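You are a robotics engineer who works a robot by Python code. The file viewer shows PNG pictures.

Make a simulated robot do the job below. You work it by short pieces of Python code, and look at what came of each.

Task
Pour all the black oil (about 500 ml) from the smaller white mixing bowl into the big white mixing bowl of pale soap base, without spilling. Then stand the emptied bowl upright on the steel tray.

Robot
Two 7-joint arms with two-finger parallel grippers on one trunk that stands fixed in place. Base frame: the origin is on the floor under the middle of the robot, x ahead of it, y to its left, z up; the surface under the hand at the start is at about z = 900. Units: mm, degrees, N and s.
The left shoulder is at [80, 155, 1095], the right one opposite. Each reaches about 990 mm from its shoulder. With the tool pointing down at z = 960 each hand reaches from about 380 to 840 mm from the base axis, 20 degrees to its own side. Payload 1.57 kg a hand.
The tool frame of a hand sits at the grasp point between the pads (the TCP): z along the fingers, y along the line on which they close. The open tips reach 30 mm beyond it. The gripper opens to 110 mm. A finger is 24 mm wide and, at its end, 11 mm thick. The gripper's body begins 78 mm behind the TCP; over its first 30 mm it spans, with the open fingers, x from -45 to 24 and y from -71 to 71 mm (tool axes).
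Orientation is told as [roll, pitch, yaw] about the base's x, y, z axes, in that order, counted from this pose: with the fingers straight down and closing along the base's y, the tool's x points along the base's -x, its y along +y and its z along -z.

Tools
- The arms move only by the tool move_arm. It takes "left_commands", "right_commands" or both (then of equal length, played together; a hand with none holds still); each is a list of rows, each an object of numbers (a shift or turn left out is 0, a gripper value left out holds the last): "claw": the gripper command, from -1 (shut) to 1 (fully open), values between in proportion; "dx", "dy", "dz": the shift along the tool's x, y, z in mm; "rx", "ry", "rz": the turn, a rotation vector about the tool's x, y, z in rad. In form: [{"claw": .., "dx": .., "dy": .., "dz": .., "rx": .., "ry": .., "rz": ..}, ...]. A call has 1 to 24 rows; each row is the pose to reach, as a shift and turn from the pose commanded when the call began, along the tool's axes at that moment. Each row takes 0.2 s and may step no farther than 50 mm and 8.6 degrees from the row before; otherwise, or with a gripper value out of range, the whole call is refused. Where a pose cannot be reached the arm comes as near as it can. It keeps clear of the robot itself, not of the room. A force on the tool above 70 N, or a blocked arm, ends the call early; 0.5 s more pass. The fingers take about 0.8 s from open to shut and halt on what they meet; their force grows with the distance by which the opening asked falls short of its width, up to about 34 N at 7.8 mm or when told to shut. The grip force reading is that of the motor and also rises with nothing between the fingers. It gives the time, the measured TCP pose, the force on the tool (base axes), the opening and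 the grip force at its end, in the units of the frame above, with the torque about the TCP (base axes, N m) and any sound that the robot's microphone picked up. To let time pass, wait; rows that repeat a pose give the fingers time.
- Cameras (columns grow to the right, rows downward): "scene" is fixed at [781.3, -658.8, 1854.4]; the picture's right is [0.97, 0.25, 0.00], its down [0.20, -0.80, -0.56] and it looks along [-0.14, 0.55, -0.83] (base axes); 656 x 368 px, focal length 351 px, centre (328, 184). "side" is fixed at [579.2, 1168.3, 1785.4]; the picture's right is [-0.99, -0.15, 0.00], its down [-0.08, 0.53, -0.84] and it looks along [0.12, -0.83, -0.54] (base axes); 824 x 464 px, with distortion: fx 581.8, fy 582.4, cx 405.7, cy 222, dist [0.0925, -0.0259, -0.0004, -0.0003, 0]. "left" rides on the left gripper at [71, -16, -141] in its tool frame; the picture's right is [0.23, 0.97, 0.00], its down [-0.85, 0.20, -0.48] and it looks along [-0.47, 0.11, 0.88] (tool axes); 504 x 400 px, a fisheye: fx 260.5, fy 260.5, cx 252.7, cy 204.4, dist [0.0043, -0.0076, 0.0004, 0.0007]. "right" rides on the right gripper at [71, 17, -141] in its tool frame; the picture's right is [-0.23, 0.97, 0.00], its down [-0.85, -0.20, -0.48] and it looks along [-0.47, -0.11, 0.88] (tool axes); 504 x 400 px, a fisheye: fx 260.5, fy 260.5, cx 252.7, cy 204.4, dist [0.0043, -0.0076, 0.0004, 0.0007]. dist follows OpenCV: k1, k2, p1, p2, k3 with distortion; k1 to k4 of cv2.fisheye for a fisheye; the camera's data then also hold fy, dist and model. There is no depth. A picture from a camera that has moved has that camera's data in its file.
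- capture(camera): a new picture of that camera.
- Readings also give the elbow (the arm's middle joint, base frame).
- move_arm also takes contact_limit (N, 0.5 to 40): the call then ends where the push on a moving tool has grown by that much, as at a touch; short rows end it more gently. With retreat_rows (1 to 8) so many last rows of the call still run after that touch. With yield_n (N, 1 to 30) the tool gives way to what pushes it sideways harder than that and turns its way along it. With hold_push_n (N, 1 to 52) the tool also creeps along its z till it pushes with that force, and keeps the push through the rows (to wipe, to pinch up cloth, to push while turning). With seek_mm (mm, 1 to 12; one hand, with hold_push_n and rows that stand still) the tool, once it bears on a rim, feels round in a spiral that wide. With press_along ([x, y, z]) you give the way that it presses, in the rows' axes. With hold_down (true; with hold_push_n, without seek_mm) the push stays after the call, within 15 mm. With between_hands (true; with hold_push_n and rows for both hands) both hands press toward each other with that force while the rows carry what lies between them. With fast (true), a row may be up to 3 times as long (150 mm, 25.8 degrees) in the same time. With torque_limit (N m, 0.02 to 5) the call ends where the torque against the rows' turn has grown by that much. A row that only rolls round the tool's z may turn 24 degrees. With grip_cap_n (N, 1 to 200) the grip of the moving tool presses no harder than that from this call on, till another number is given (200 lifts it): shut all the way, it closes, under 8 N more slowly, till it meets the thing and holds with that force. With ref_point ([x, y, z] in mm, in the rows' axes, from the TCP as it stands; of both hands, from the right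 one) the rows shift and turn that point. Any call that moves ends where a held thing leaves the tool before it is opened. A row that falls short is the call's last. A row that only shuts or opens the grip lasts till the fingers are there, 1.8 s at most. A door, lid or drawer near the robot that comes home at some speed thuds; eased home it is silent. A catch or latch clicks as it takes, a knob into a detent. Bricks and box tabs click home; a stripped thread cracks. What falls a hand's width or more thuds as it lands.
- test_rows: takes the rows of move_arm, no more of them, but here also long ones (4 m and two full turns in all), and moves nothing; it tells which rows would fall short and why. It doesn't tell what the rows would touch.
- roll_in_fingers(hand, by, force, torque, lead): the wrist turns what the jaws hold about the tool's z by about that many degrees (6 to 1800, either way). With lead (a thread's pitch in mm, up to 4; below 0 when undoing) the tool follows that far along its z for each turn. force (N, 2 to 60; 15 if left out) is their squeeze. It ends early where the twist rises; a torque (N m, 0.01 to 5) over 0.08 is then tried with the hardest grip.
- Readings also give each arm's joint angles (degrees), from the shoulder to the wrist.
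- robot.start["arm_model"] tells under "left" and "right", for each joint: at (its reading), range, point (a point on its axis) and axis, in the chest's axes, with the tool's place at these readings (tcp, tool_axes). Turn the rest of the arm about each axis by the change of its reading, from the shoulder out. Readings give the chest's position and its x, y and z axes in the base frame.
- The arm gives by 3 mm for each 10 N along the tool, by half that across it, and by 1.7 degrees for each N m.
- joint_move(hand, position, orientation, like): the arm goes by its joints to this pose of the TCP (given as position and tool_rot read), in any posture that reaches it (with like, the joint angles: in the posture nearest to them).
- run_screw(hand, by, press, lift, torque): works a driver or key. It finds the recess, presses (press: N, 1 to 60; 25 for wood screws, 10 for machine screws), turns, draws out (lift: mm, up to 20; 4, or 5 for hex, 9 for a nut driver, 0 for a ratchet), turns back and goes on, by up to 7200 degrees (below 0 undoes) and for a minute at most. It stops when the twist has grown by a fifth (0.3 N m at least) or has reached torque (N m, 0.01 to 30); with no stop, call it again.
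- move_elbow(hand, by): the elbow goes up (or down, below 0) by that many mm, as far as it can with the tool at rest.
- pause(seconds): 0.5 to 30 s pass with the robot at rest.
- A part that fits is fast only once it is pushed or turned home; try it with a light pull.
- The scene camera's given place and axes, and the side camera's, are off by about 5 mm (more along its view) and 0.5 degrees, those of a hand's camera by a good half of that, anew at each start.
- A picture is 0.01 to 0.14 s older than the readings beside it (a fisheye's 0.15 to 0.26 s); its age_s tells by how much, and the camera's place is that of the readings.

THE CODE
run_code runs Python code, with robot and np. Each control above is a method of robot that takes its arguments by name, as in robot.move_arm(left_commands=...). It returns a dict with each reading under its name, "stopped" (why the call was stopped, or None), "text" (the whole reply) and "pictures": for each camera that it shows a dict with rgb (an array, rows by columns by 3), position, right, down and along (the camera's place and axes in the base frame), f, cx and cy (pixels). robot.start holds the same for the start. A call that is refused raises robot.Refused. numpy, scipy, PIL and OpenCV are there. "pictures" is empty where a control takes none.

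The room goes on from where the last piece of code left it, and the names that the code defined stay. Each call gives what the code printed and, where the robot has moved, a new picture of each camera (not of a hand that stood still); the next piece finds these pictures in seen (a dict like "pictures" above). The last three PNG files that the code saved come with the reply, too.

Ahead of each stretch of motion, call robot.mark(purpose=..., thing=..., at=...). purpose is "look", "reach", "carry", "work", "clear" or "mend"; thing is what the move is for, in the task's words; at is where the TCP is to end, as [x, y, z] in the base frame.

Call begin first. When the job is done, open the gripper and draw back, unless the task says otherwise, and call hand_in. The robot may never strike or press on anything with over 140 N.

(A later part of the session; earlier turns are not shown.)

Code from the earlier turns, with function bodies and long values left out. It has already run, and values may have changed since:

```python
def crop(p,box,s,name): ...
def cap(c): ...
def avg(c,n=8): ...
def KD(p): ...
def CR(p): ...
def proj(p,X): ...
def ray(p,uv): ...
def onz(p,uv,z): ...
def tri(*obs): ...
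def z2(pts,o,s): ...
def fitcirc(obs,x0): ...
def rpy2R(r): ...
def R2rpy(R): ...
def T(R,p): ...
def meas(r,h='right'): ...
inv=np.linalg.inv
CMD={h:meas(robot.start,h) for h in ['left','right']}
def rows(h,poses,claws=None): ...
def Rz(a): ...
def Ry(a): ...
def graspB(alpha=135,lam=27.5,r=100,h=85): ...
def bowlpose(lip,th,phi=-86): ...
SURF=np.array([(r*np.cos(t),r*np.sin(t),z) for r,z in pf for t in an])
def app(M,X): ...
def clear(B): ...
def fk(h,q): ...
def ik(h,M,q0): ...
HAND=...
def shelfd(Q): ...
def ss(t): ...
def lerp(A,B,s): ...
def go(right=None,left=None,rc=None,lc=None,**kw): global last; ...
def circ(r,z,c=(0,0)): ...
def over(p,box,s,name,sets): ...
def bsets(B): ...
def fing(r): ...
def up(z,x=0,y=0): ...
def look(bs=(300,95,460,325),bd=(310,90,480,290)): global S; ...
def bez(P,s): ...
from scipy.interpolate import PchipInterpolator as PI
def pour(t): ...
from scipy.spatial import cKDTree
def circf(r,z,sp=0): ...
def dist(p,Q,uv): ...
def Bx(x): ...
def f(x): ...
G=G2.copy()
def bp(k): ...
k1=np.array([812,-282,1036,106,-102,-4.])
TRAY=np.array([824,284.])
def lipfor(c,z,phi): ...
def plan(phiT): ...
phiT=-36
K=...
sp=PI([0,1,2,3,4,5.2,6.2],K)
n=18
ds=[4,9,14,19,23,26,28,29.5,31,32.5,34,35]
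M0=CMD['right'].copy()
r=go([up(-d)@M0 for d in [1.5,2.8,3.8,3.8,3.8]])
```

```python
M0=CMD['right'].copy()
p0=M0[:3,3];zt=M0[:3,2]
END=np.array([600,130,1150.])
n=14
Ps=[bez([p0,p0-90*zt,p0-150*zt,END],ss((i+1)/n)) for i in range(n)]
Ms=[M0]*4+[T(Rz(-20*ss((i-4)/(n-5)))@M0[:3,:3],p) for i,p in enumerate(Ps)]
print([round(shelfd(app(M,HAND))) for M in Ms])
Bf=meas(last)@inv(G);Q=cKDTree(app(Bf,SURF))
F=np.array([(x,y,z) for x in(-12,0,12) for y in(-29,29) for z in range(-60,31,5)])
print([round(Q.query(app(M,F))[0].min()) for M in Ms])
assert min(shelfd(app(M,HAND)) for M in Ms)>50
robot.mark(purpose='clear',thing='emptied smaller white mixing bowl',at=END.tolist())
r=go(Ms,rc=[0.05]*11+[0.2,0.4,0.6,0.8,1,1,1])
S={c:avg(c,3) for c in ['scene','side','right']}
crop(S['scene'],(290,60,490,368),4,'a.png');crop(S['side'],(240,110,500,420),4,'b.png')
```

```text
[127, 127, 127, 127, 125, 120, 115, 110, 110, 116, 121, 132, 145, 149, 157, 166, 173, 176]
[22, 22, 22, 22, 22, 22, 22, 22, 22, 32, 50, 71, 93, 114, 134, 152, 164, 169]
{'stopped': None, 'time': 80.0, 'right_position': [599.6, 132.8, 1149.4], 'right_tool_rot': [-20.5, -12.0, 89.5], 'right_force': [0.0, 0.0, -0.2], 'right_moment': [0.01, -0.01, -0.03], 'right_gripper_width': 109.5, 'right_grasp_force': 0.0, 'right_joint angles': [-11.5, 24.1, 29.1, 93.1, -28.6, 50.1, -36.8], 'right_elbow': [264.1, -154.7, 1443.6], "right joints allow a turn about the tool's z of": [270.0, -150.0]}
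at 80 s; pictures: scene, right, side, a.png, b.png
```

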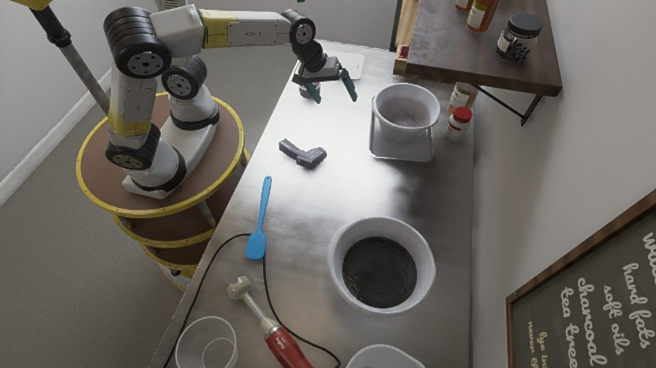

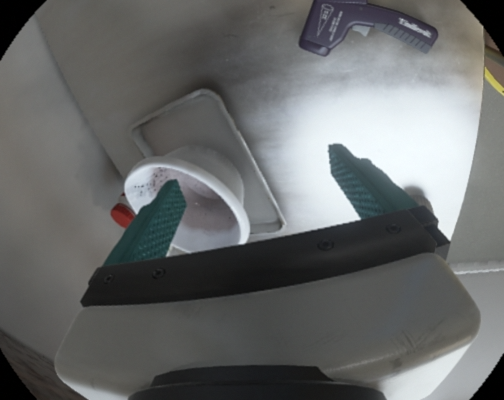

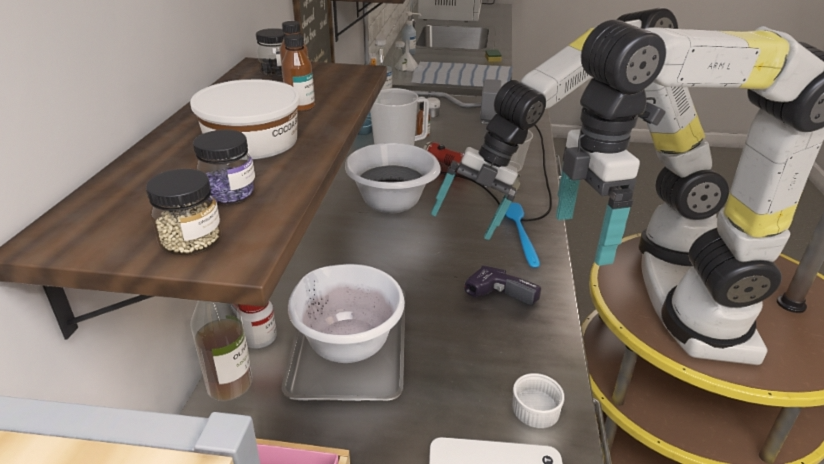

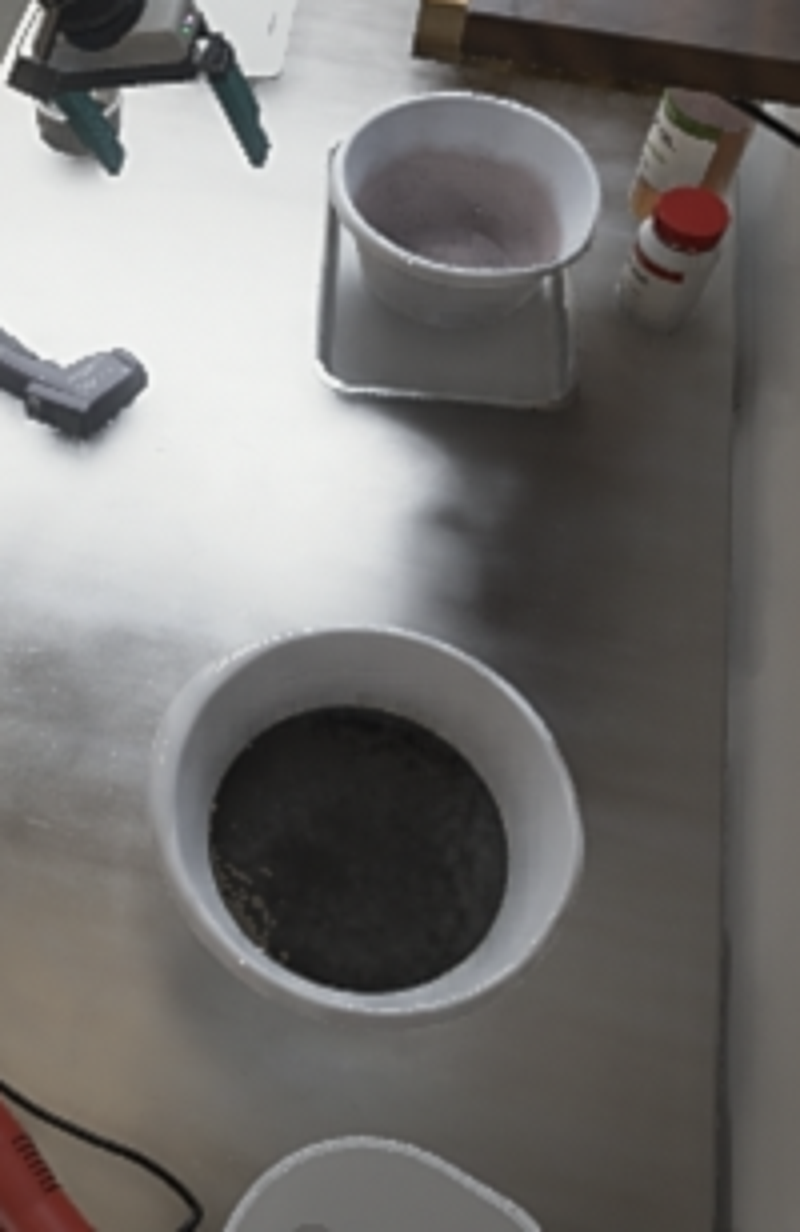

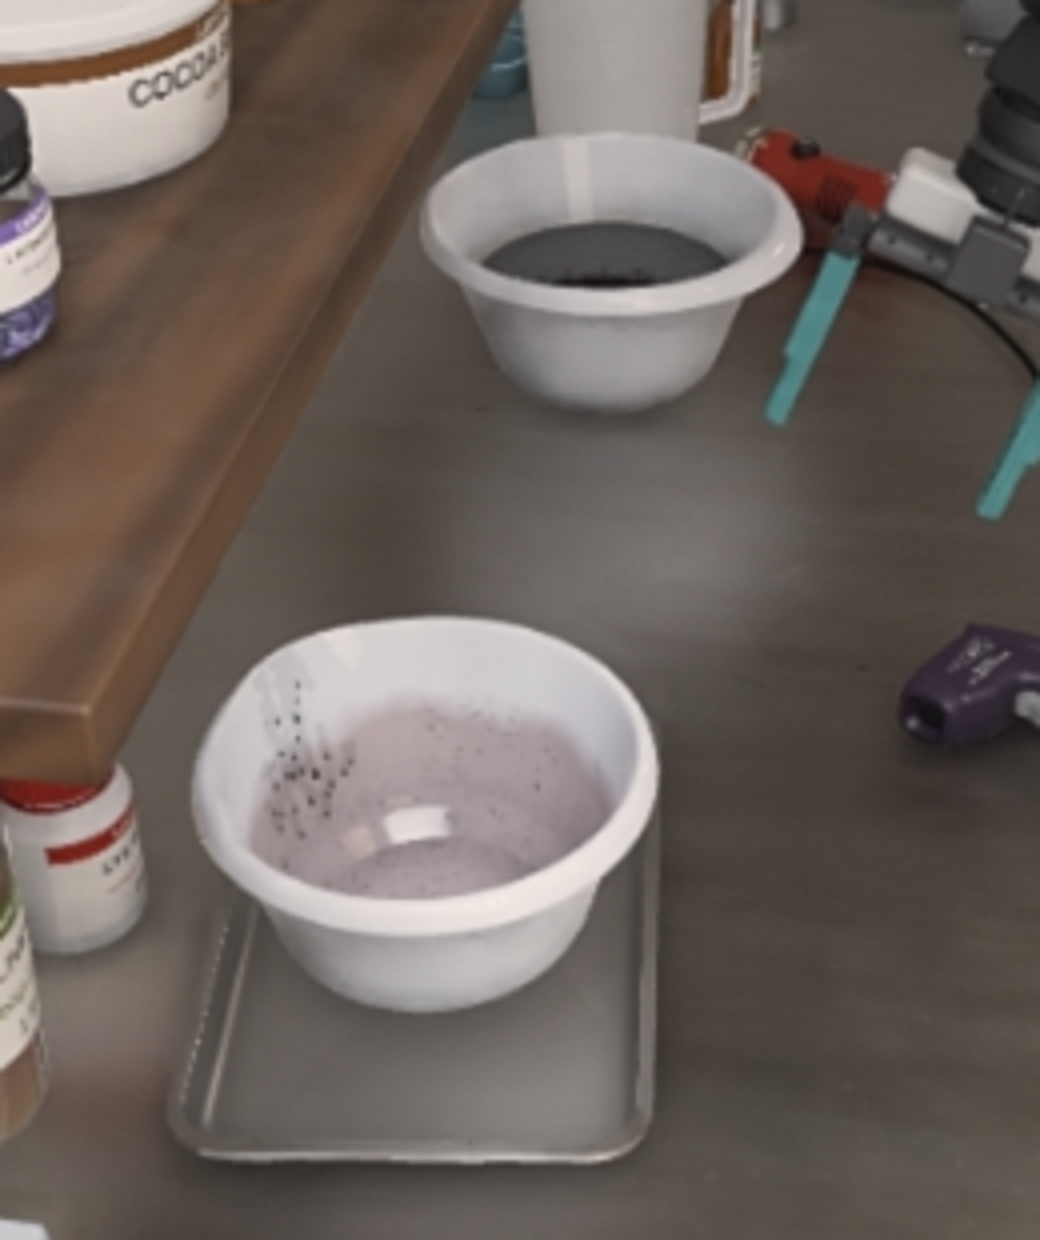

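Request:
hand_in()

```text
Handed in.
```

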